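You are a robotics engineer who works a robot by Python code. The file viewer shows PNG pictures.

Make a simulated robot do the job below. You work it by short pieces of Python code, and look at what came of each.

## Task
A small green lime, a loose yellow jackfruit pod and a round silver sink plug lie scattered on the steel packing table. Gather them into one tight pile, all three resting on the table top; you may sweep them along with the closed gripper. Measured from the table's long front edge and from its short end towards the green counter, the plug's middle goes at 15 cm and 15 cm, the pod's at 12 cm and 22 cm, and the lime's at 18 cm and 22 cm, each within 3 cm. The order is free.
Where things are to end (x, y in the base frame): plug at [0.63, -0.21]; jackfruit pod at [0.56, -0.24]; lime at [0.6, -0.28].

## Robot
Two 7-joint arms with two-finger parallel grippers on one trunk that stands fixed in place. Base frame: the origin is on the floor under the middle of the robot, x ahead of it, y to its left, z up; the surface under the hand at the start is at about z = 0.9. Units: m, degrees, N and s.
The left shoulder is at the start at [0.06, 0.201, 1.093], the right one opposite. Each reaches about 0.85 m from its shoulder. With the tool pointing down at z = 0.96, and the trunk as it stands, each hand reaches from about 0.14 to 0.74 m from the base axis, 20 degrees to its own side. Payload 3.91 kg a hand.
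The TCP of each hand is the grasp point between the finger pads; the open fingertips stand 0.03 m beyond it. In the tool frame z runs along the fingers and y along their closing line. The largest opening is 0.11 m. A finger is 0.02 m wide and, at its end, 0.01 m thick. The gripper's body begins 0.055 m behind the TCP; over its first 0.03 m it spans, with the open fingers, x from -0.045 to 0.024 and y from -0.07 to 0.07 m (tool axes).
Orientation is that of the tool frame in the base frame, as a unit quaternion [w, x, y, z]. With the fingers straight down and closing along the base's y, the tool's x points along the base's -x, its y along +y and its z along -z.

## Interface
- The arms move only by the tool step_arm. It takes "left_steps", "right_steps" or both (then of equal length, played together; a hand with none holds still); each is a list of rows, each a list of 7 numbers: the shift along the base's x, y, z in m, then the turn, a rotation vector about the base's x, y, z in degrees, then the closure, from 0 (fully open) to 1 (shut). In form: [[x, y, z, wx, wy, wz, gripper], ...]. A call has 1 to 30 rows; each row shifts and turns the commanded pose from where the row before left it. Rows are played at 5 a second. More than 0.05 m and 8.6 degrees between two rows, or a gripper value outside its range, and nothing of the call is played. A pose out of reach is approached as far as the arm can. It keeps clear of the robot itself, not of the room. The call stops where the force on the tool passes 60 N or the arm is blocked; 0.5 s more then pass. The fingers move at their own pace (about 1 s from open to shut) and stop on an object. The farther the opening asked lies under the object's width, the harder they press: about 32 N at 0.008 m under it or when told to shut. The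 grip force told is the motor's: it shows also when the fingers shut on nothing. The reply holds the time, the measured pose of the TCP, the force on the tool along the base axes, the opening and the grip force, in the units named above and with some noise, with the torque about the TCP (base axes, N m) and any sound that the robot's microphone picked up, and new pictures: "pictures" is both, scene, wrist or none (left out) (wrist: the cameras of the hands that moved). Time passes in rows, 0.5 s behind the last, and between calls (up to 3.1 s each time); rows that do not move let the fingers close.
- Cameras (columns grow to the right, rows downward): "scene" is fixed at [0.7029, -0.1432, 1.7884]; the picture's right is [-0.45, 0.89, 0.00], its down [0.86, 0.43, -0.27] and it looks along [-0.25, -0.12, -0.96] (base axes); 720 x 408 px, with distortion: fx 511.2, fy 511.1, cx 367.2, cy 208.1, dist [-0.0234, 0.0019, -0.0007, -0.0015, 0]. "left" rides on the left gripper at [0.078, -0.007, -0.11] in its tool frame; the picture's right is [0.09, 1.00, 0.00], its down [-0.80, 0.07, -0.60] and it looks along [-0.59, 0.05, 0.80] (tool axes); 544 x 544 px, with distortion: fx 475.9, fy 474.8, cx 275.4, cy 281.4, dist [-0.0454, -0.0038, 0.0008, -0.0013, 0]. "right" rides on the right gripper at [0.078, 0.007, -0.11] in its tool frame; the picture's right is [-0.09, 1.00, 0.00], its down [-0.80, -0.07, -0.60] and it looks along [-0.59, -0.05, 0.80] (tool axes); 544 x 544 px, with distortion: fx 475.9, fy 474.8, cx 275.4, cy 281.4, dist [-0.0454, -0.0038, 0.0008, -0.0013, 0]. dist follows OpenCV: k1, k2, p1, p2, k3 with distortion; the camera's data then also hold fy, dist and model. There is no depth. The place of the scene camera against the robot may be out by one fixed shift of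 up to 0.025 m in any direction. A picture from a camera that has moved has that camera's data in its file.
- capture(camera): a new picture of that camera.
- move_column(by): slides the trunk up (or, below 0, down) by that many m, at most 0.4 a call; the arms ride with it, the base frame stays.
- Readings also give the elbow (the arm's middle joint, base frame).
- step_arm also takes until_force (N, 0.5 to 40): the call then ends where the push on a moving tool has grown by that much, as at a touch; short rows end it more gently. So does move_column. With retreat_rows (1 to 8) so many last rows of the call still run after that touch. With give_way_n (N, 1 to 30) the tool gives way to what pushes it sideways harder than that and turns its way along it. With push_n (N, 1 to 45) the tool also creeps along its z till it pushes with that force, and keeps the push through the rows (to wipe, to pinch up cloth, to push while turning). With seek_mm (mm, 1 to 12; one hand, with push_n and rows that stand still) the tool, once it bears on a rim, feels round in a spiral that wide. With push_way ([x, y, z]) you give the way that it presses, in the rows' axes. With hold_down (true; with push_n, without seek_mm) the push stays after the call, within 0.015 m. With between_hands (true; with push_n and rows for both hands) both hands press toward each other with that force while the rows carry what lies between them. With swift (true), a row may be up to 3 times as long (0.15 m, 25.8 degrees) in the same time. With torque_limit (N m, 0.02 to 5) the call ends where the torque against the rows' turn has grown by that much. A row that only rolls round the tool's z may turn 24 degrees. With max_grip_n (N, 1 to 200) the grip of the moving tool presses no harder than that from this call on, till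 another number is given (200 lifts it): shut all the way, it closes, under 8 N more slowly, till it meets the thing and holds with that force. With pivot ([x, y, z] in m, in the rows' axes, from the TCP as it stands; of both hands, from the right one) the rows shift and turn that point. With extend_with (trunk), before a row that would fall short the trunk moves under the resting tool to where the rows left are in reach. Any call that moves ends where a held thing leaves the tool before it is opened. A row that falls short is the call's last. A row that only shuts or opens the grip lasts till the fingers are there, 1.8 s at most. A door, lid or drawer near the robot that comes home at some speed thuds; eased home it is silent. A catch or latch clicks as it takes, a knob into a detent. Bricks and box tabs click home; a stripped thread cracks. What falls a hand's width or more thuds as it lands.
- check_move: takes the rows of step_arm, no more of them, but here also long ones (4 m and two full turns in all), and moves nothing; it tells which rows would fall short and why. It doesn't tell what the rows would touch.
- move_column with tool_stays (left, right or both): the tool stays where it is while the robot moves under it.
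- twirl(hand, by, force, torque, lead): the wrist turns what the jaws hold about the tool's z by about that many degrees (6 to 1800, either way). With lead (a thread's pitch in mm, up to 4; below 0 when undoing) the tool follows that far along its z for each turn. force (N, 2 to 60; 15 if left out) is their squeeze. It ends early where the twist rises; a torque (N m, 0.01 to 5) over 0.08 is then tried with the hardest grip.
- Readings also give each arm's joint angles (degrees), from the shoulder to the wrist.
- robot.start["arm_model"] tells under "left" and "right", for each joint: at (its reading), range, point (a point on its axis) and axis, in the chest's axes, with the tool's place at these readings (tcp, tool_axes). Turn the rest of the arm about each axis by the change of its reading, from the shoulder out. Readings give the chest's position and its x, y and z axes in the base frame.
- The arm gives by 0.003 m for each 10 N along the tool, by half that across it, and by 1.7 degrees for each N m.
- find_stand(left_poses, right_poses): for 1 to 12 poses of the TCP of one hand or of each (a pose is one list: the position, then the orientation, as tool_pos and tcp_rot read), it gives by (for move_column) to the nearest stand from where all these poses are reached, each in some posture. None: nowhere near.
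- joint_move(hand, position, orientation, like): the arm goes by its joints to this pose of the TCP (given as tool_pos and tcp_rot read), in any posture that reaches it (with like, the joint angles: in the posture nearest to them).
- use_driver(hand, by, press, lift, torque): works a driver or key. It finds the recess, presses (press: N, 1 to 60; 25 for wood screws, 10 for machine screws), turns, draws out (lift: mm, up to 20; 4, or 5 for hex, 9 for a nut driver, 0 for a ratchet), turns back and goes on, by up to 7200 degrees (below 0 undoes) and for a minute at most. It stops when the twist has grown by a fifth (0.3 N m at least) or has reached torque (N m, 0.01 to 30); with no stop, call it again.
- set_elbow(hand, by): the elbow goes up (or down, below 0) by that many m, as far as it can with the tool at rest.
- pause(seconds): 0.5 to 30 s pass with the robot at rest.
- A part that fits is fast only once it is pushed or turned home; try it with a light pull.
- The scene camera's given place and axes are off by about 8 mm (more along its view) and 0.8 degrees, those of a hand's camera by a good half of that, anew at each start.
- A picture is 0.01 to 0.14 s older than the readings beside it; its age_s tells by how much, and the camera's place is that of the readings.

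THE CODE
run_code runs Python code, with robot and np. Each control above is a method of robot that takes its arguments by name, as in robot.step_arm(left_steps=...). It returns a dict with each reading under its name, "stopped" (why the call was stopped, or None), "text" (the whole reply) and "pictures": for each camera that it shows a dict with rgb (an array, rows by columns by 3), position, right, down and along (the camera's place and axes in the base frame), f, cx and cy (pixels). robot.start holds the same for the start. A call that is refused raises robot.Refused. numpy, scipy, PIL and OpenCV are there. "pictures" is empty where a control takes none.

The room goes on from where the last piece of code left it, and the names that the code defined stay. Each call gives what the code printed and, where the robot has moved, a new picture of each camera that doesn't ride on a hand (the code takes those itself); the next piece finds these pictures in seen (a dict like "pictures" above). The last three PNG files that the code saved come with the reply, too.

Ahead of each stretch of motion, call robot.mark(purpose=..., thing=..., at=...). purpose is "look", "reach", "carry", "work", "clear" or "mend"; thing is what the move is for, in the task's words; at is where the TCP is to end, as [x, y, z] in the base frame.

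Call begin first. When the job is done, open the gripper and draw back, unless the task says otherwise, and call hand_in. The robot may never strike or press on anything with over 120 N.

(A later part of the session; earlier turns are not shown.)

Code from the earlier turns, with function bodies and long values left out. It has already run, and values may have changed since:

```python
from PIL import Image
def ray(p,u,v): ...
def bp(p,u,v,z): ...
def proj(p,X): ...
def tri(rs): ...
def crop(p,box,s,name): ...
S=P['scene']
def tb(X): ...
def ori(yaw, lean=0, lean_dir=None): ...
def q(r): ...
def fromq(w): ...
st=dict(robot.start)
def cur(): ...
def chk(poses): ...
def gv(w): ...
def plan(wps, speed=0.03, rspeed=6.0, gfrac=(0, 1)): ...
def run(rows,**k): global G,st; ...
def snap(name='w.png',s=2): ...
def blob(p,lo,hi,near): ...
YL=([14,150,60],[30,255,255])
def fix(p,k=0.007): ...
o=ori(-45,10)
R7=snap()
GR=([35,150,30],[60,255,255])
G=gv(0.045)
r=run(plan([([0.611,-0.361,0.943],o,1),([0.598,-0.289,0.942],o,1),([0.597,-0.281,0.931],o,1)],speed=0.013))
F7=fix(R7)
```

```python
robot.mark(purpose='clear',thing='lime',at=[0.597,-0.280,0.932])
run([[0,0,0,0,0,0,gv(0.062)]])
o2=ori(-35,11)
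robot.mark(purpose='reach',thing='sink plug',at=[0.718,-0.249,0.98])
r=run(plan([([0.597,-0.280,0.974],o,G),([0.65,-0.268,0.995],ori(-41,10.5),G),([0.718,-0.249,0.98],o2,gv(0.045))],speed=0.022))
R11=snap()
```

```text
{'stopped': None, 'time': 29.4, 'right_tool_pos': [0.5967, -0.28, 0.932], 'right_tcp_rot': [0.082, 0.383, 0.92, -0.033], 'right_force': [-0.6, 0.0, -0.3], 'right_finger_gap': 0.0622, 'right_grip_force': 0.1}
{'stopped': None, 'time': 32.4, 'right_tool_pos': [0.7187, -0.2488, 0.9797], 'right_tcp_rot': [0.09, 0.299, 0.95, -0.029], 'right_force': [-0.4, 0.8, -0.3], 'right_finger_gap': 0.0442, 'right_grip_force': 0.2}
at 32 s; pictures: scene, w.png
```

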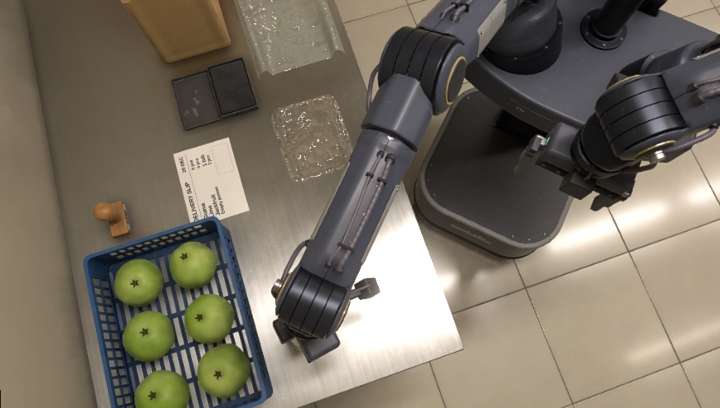

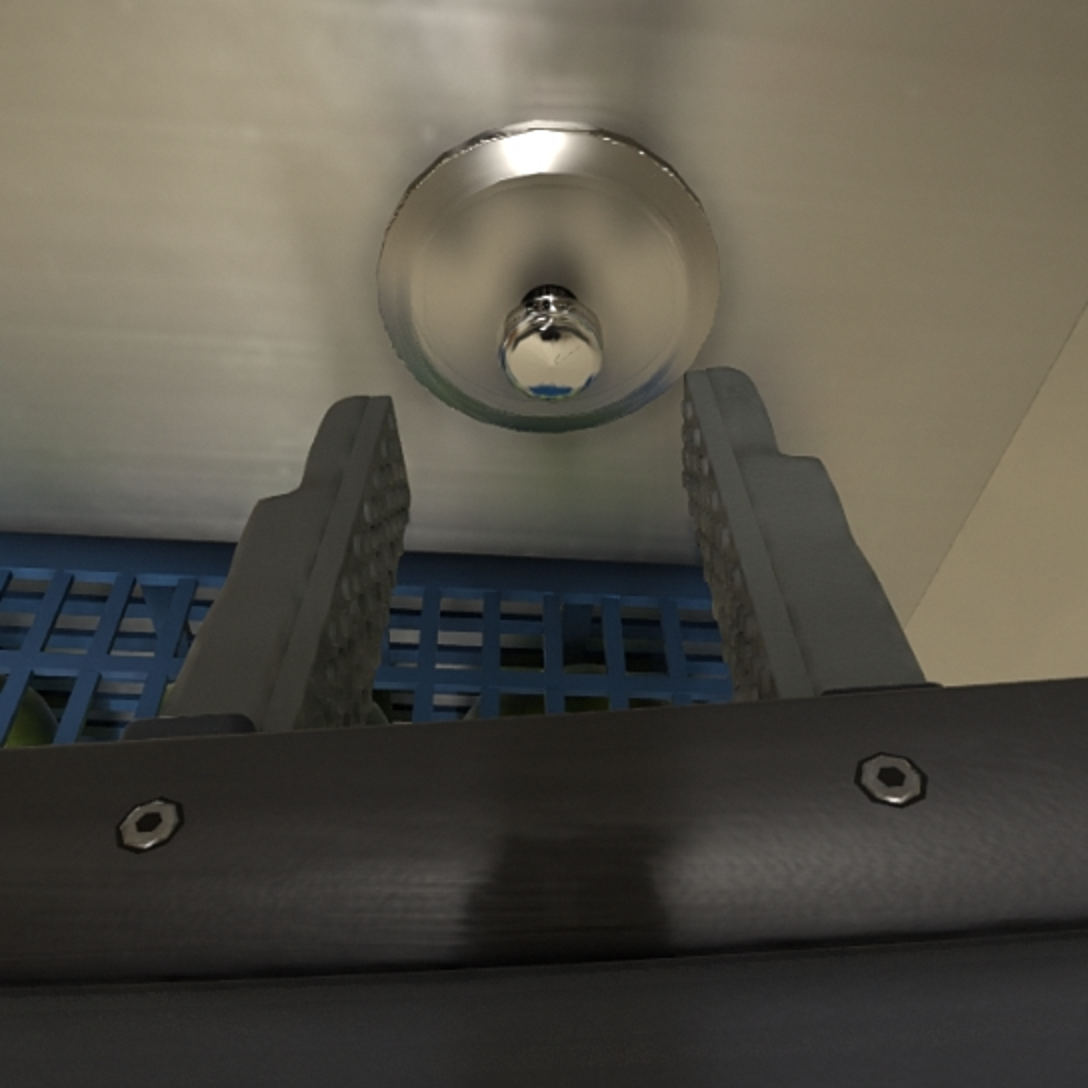

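```python
F11=fix(R11)
print('knob',tri([ray(F11,275.5,175),ray(F7,546,308)]))
print('foot',tri([ray(F11,274.5,154),ray(F7,539,284)]))
pts=np.array([(377,280),(720,275),(550,433),(545,127),(410,190),(680,180),(420,385),(670,387)])/2-.25
for z in [0.9,0.903,0.906]:
    Q=np.array([bp(F11,*p,z)[:2] for p in pts]);A=np.c_[2*Q,np.ones(len(Q))];s=np.linalg.lstsq(A,(Q**2).sum(1),rcond=None)[0]
    print(z,s[:2],np.sqrt(s[2]+s[:2]@s[:2]))
for z in [0.915,0.92,0.925]: print(bp(F11,275.5,175,z))
print('short end',[tb(bp(F11,u/2,v/2,0.9)) for u,v in [(1080,318),(912,622)]])
crop(R11,(180,50,370,230),6,'a.png')
```

```text
knob (array([ 0.7313, -0.2575,  0.9149]), [np.float64(0.0014458491549936639), np.float64(0.0014458491549935888)])
foot (array([ 0.7291, -0.2555,  0.9037]), [np.float64(0.0007838643621809844), np.float64(0.000783864362180795)])
0.9 [ 0.729  -0.2549] 0.034659651481658504
0.903 [ 0.7275 -0.2538] 0.034045682184888494
0.906 [ 0.7261 -0.2526] 0.033431712888114515
[ 0.7307 -0.2559  0.915 ]
[ 0.728  -0.2538  0.92  ]
[ 0.7254 -0.2516  0.925 ]
short end [array([ 0.2455, -0.0051]), array([ 0.3464, -0.0059])]
at 32 s; pictures: a.png
```

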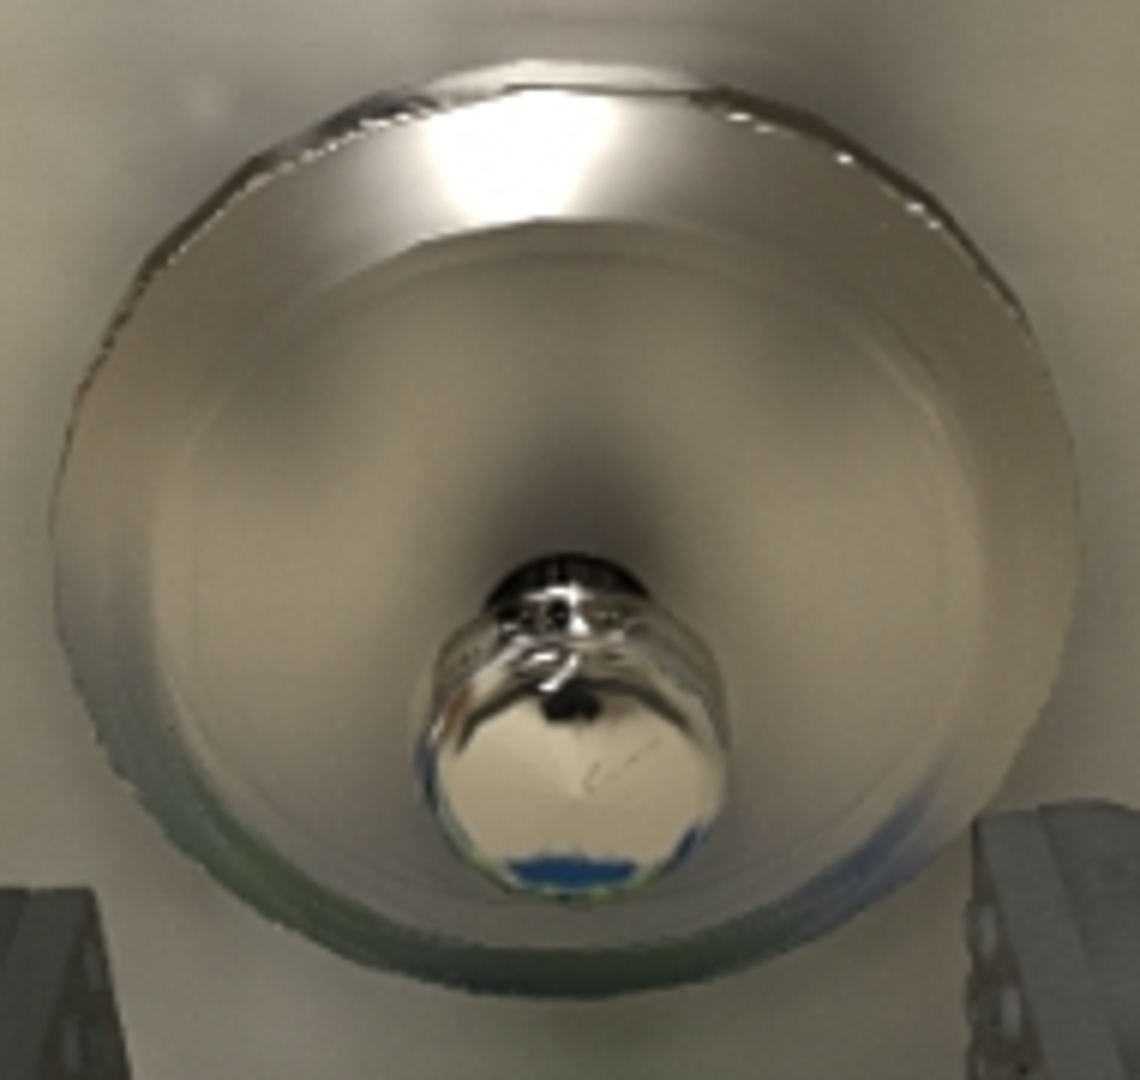

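```python
robot.mark(purpose='reach',thing='sink plug',at=[0.7262,-0.253,0.936])
r=run(plan([([0.7262,-0.253,0.936],o2,gv(0.036))],speed=0.013))
if r['stopped'] is None and abs(r['right_force'][2])<5:
    run([[0,0,0,0,0,0,1.0]],max_grip_n=20)
R12=snap()
```

```text
{'stopped': None, 'time': 33.9, 'right_tool_pos': [0.7262, -0.2525, 0.9398], 'right_tcp_rot': [0.095, 0.299, 0.949, -0.029], 'right_force': [-0.4, -1.1, 3.8], 'right_finger_gap': 0.0364, 'right_grip_force': 0.1}
{'stopped': None, 'time': 35.5, 'right_tool_pos': [0.7266, -0.2526, 0.9398], 'right_tcp_rot': [0.094, 0.299, 0.949, -0.029], 'right_force': [-0.5, 0.7, 4.4], 'right_finger_gap': 0.0196, 'right_grip_force': 18.4}
at 36 s; pictures: scene, w.png
```

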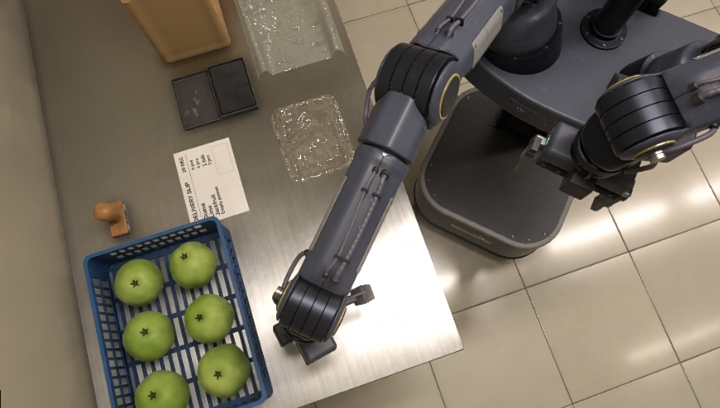

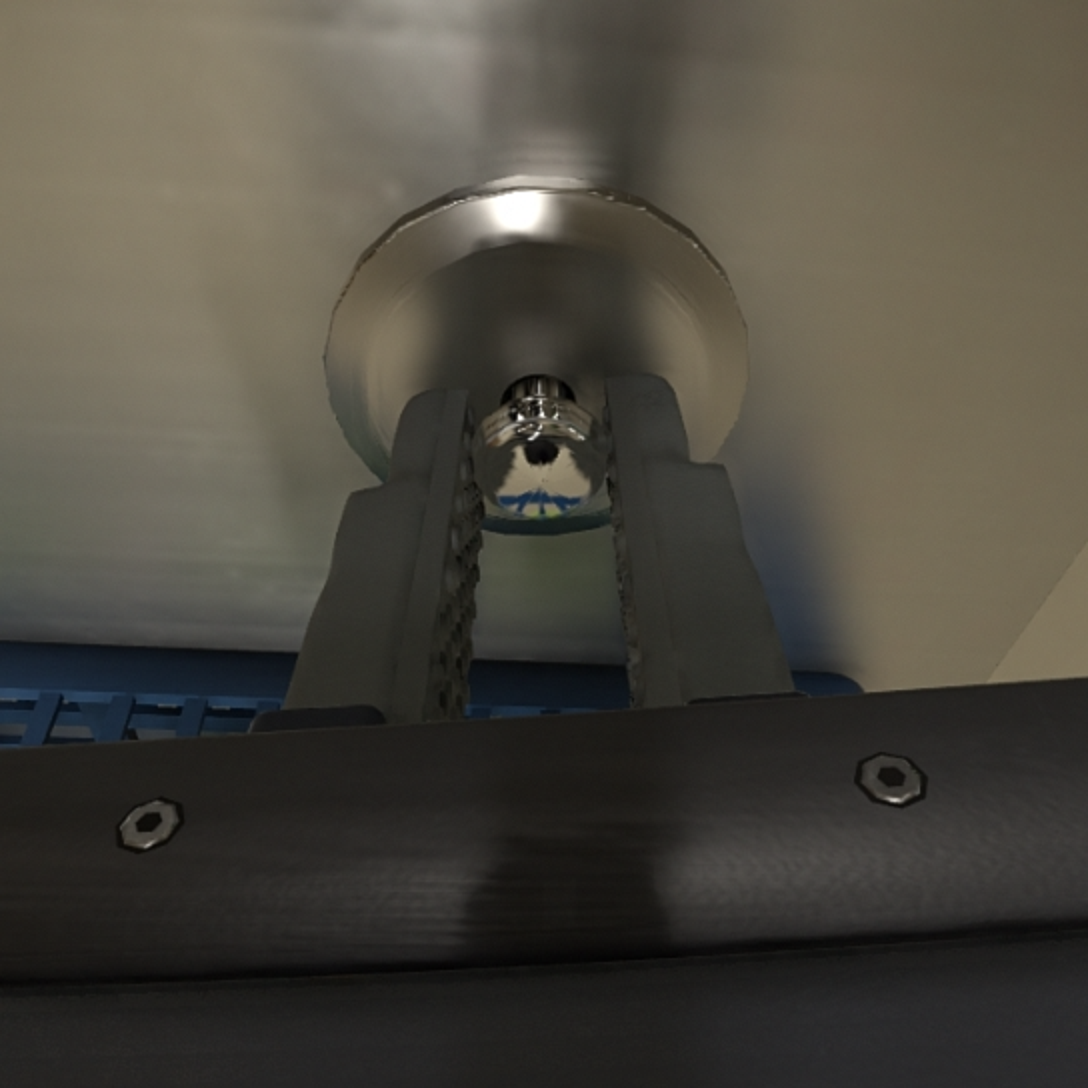

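```python
st=dict(st);st['right_tool_pos']=[0.7262,-0.253,0.9365]
robot.mark(purpose='carry',thing='sink plug',at=[0.624,-0.212,0.939])
r=run(plan([([0.718,-0.249,0.953],o2,1),([0.632,-0.214,0.952],o2,1),([0.624,-0.212,0.939],o2,1)],speed=0.015))
R13=snap()
```

```text
{'stopped': None, 'time': 38.0, 'right_tool_pos': [0.6248, -0.2116, 0.9387], 'right_tcp_rot': [0.088, 0.299, 0.95, -0.029], 'right_force': [0.6, -0.1, 0.0], 'right_finger_gap': 0.0196, 'right_grip_force': 17.8}
at 38 s; pictures: scene, w.png
```

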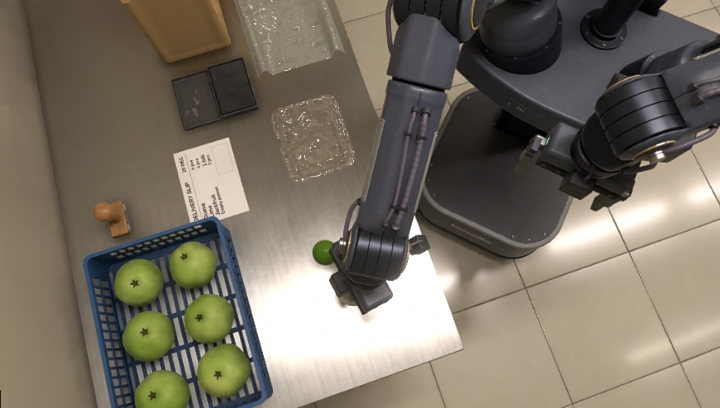

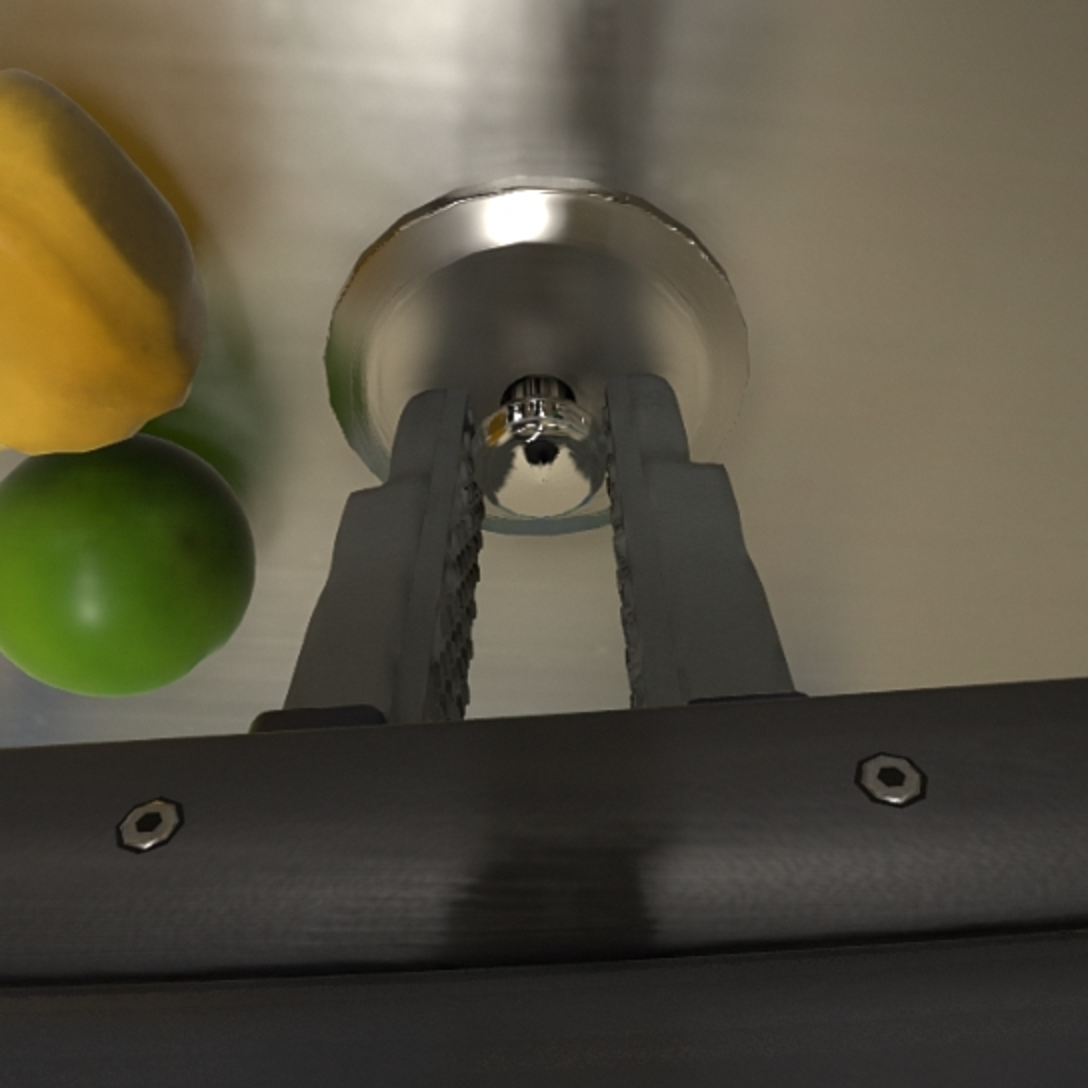

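```python
robot.mark(purpose='clear',thing='sink plug',at=[0.49,-0.28,1.08])
run([[0,0,0,0,0,0,gv(0.042)]])
r=run(plan([([0.620,-0.210,0.985],o2,G),([0.58,-0.228,1.045],ori(-25,7),gv(0.08)),([0.49,-0.28,1.08],ori(-5),0.0)],speed=0.028))
R14=snap()
S3=robot.capture(camera='scene')['pictures']['scene'];crop(S3,(260,190,480,380),5,'a.png')
```

```text
{'stopped': None, 'time': 38.8, 'right_tool_pos': [0.6243, -0.2115, 0.9388], 'right_tcp_rot': [0.088, 0.299, 0.95, -0.029], 'right_force': [-0.8, -0.3, 0.6], 'right_finger_gap': 0.042, 'right_grip_force': 0.2}
{'stopped': None, 'time': 41.4, 'right_tool_pos': [0.4891, -0.2815, 1.0805], 'right_tcp_rot': [0.005, 0.044, 0.999, 0.002], 'right_force': [-0.2, 0.5, -0.5], 'right_finger_gap': 0.1099, 'right_grip_force': 0.1}
at 41 s; pictures: scene, w.png, a.png
```

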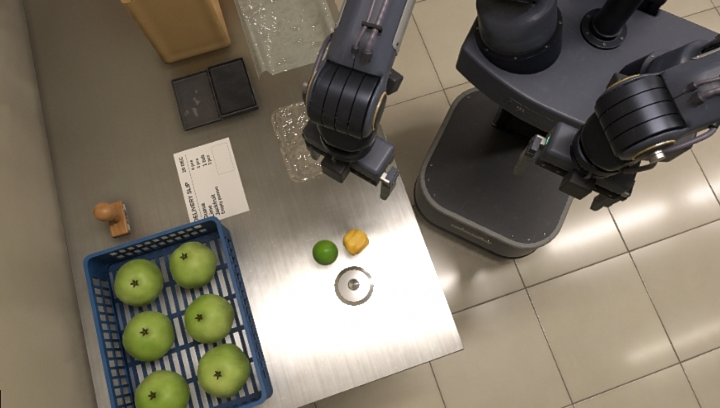

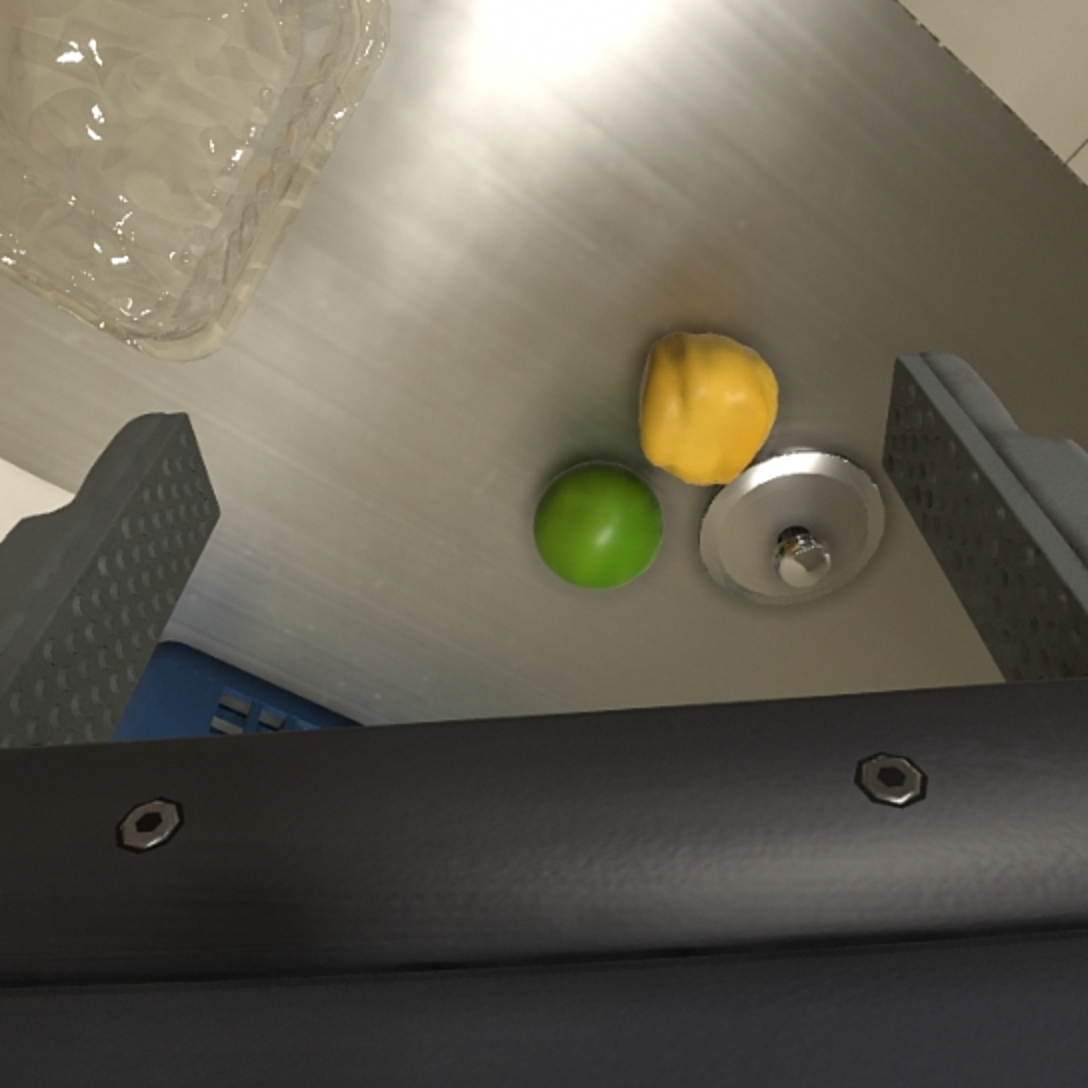

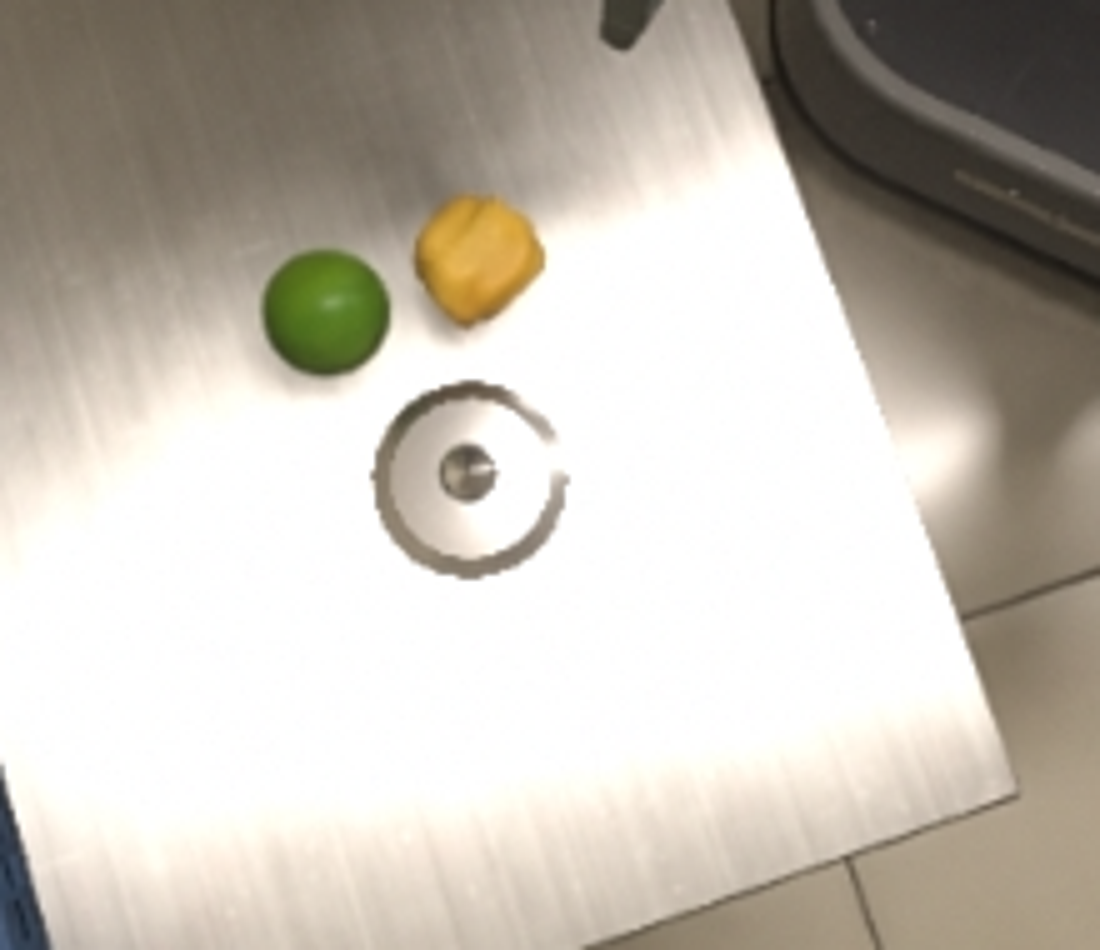

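```python
S4=robot.capture(camera='scene')['pictures']['scene']
c=tb(bp(S4,463.3,348.7,0.91));F14=fix(R14)
for n,uv,h,w in [('plug',(353.7,285.5),0.003,(396,263)),('pod',blob(S4,*YL,(355,241))[0],0.02,(353,204)),('lime',blob(S4,*GR,(325,252))[0],0.021,(299,262.5))]:
    print(n,'from edges',tb(bp(S4,*uv,0.91+h))-c,'base (hand cam)',bp(F14,*w,0.9+h))
print(blob(S3,*GR,(325,252))[0],blob(S4,*GR,(325,252))[0])
Image.fromarray(np.clip(3*np.abs(S4['rgb'].astype(int)-S['rgb']),0,255).astype(np.uint8)).resize((1440,816)).save('d.png')
```

```text
plug from edges [0.1402 0.1574] base (hand cam) [ 0.6231 -0.2134  0.903 ]
pod from edges [0.115 0.227] base (hand cam) [ 0.5605 -0.2421  0.92  ]
lime from edges [0.1693 0.2257] base (hand cam) [ 0.5979 -0.2817  0.921 ]
[324.7603 251.4438] [324.7502 251.4479]
at 41 s; pictures: d.png
```

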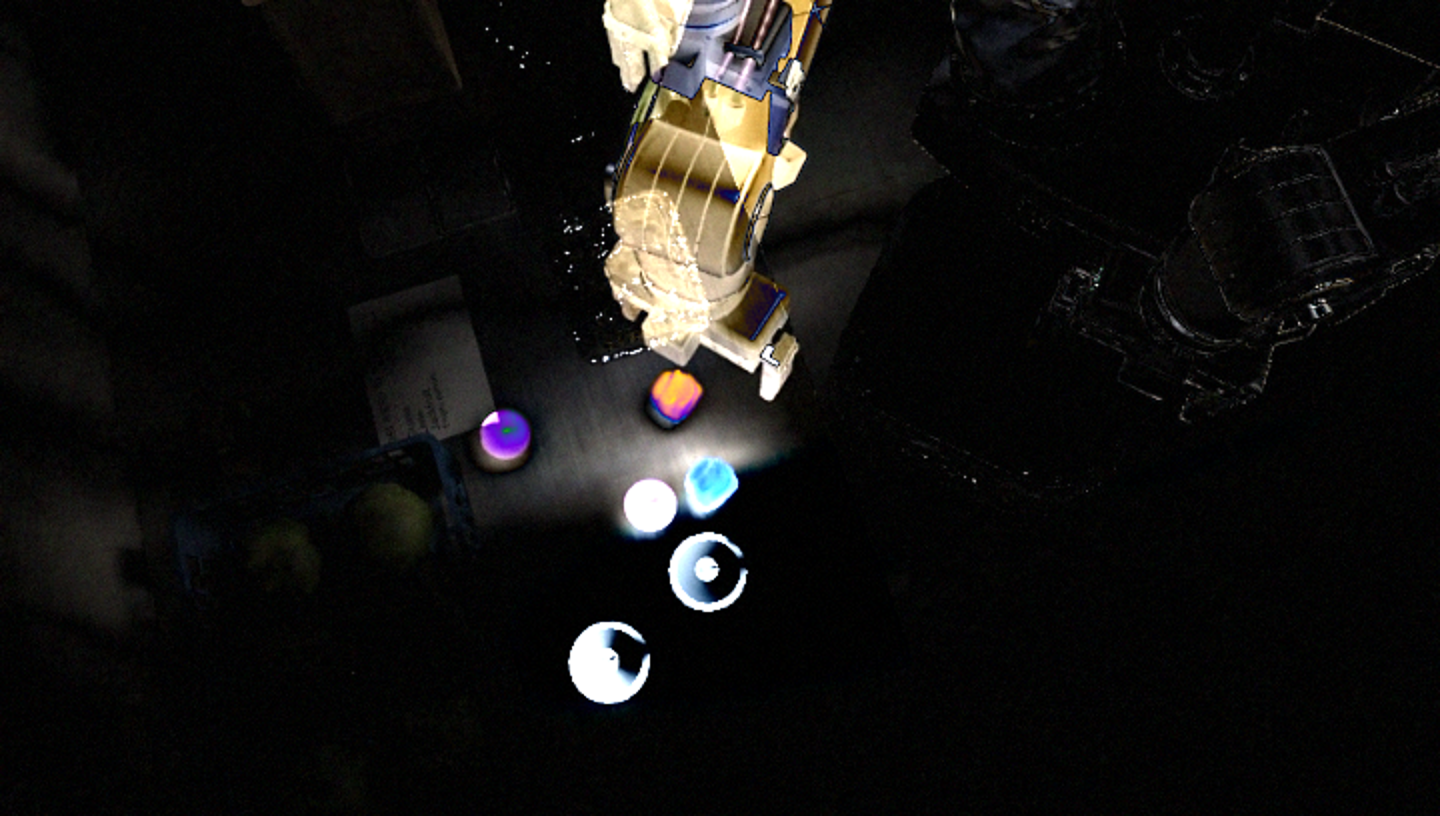

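Request:
hand_in()

```text
Handed in.
```

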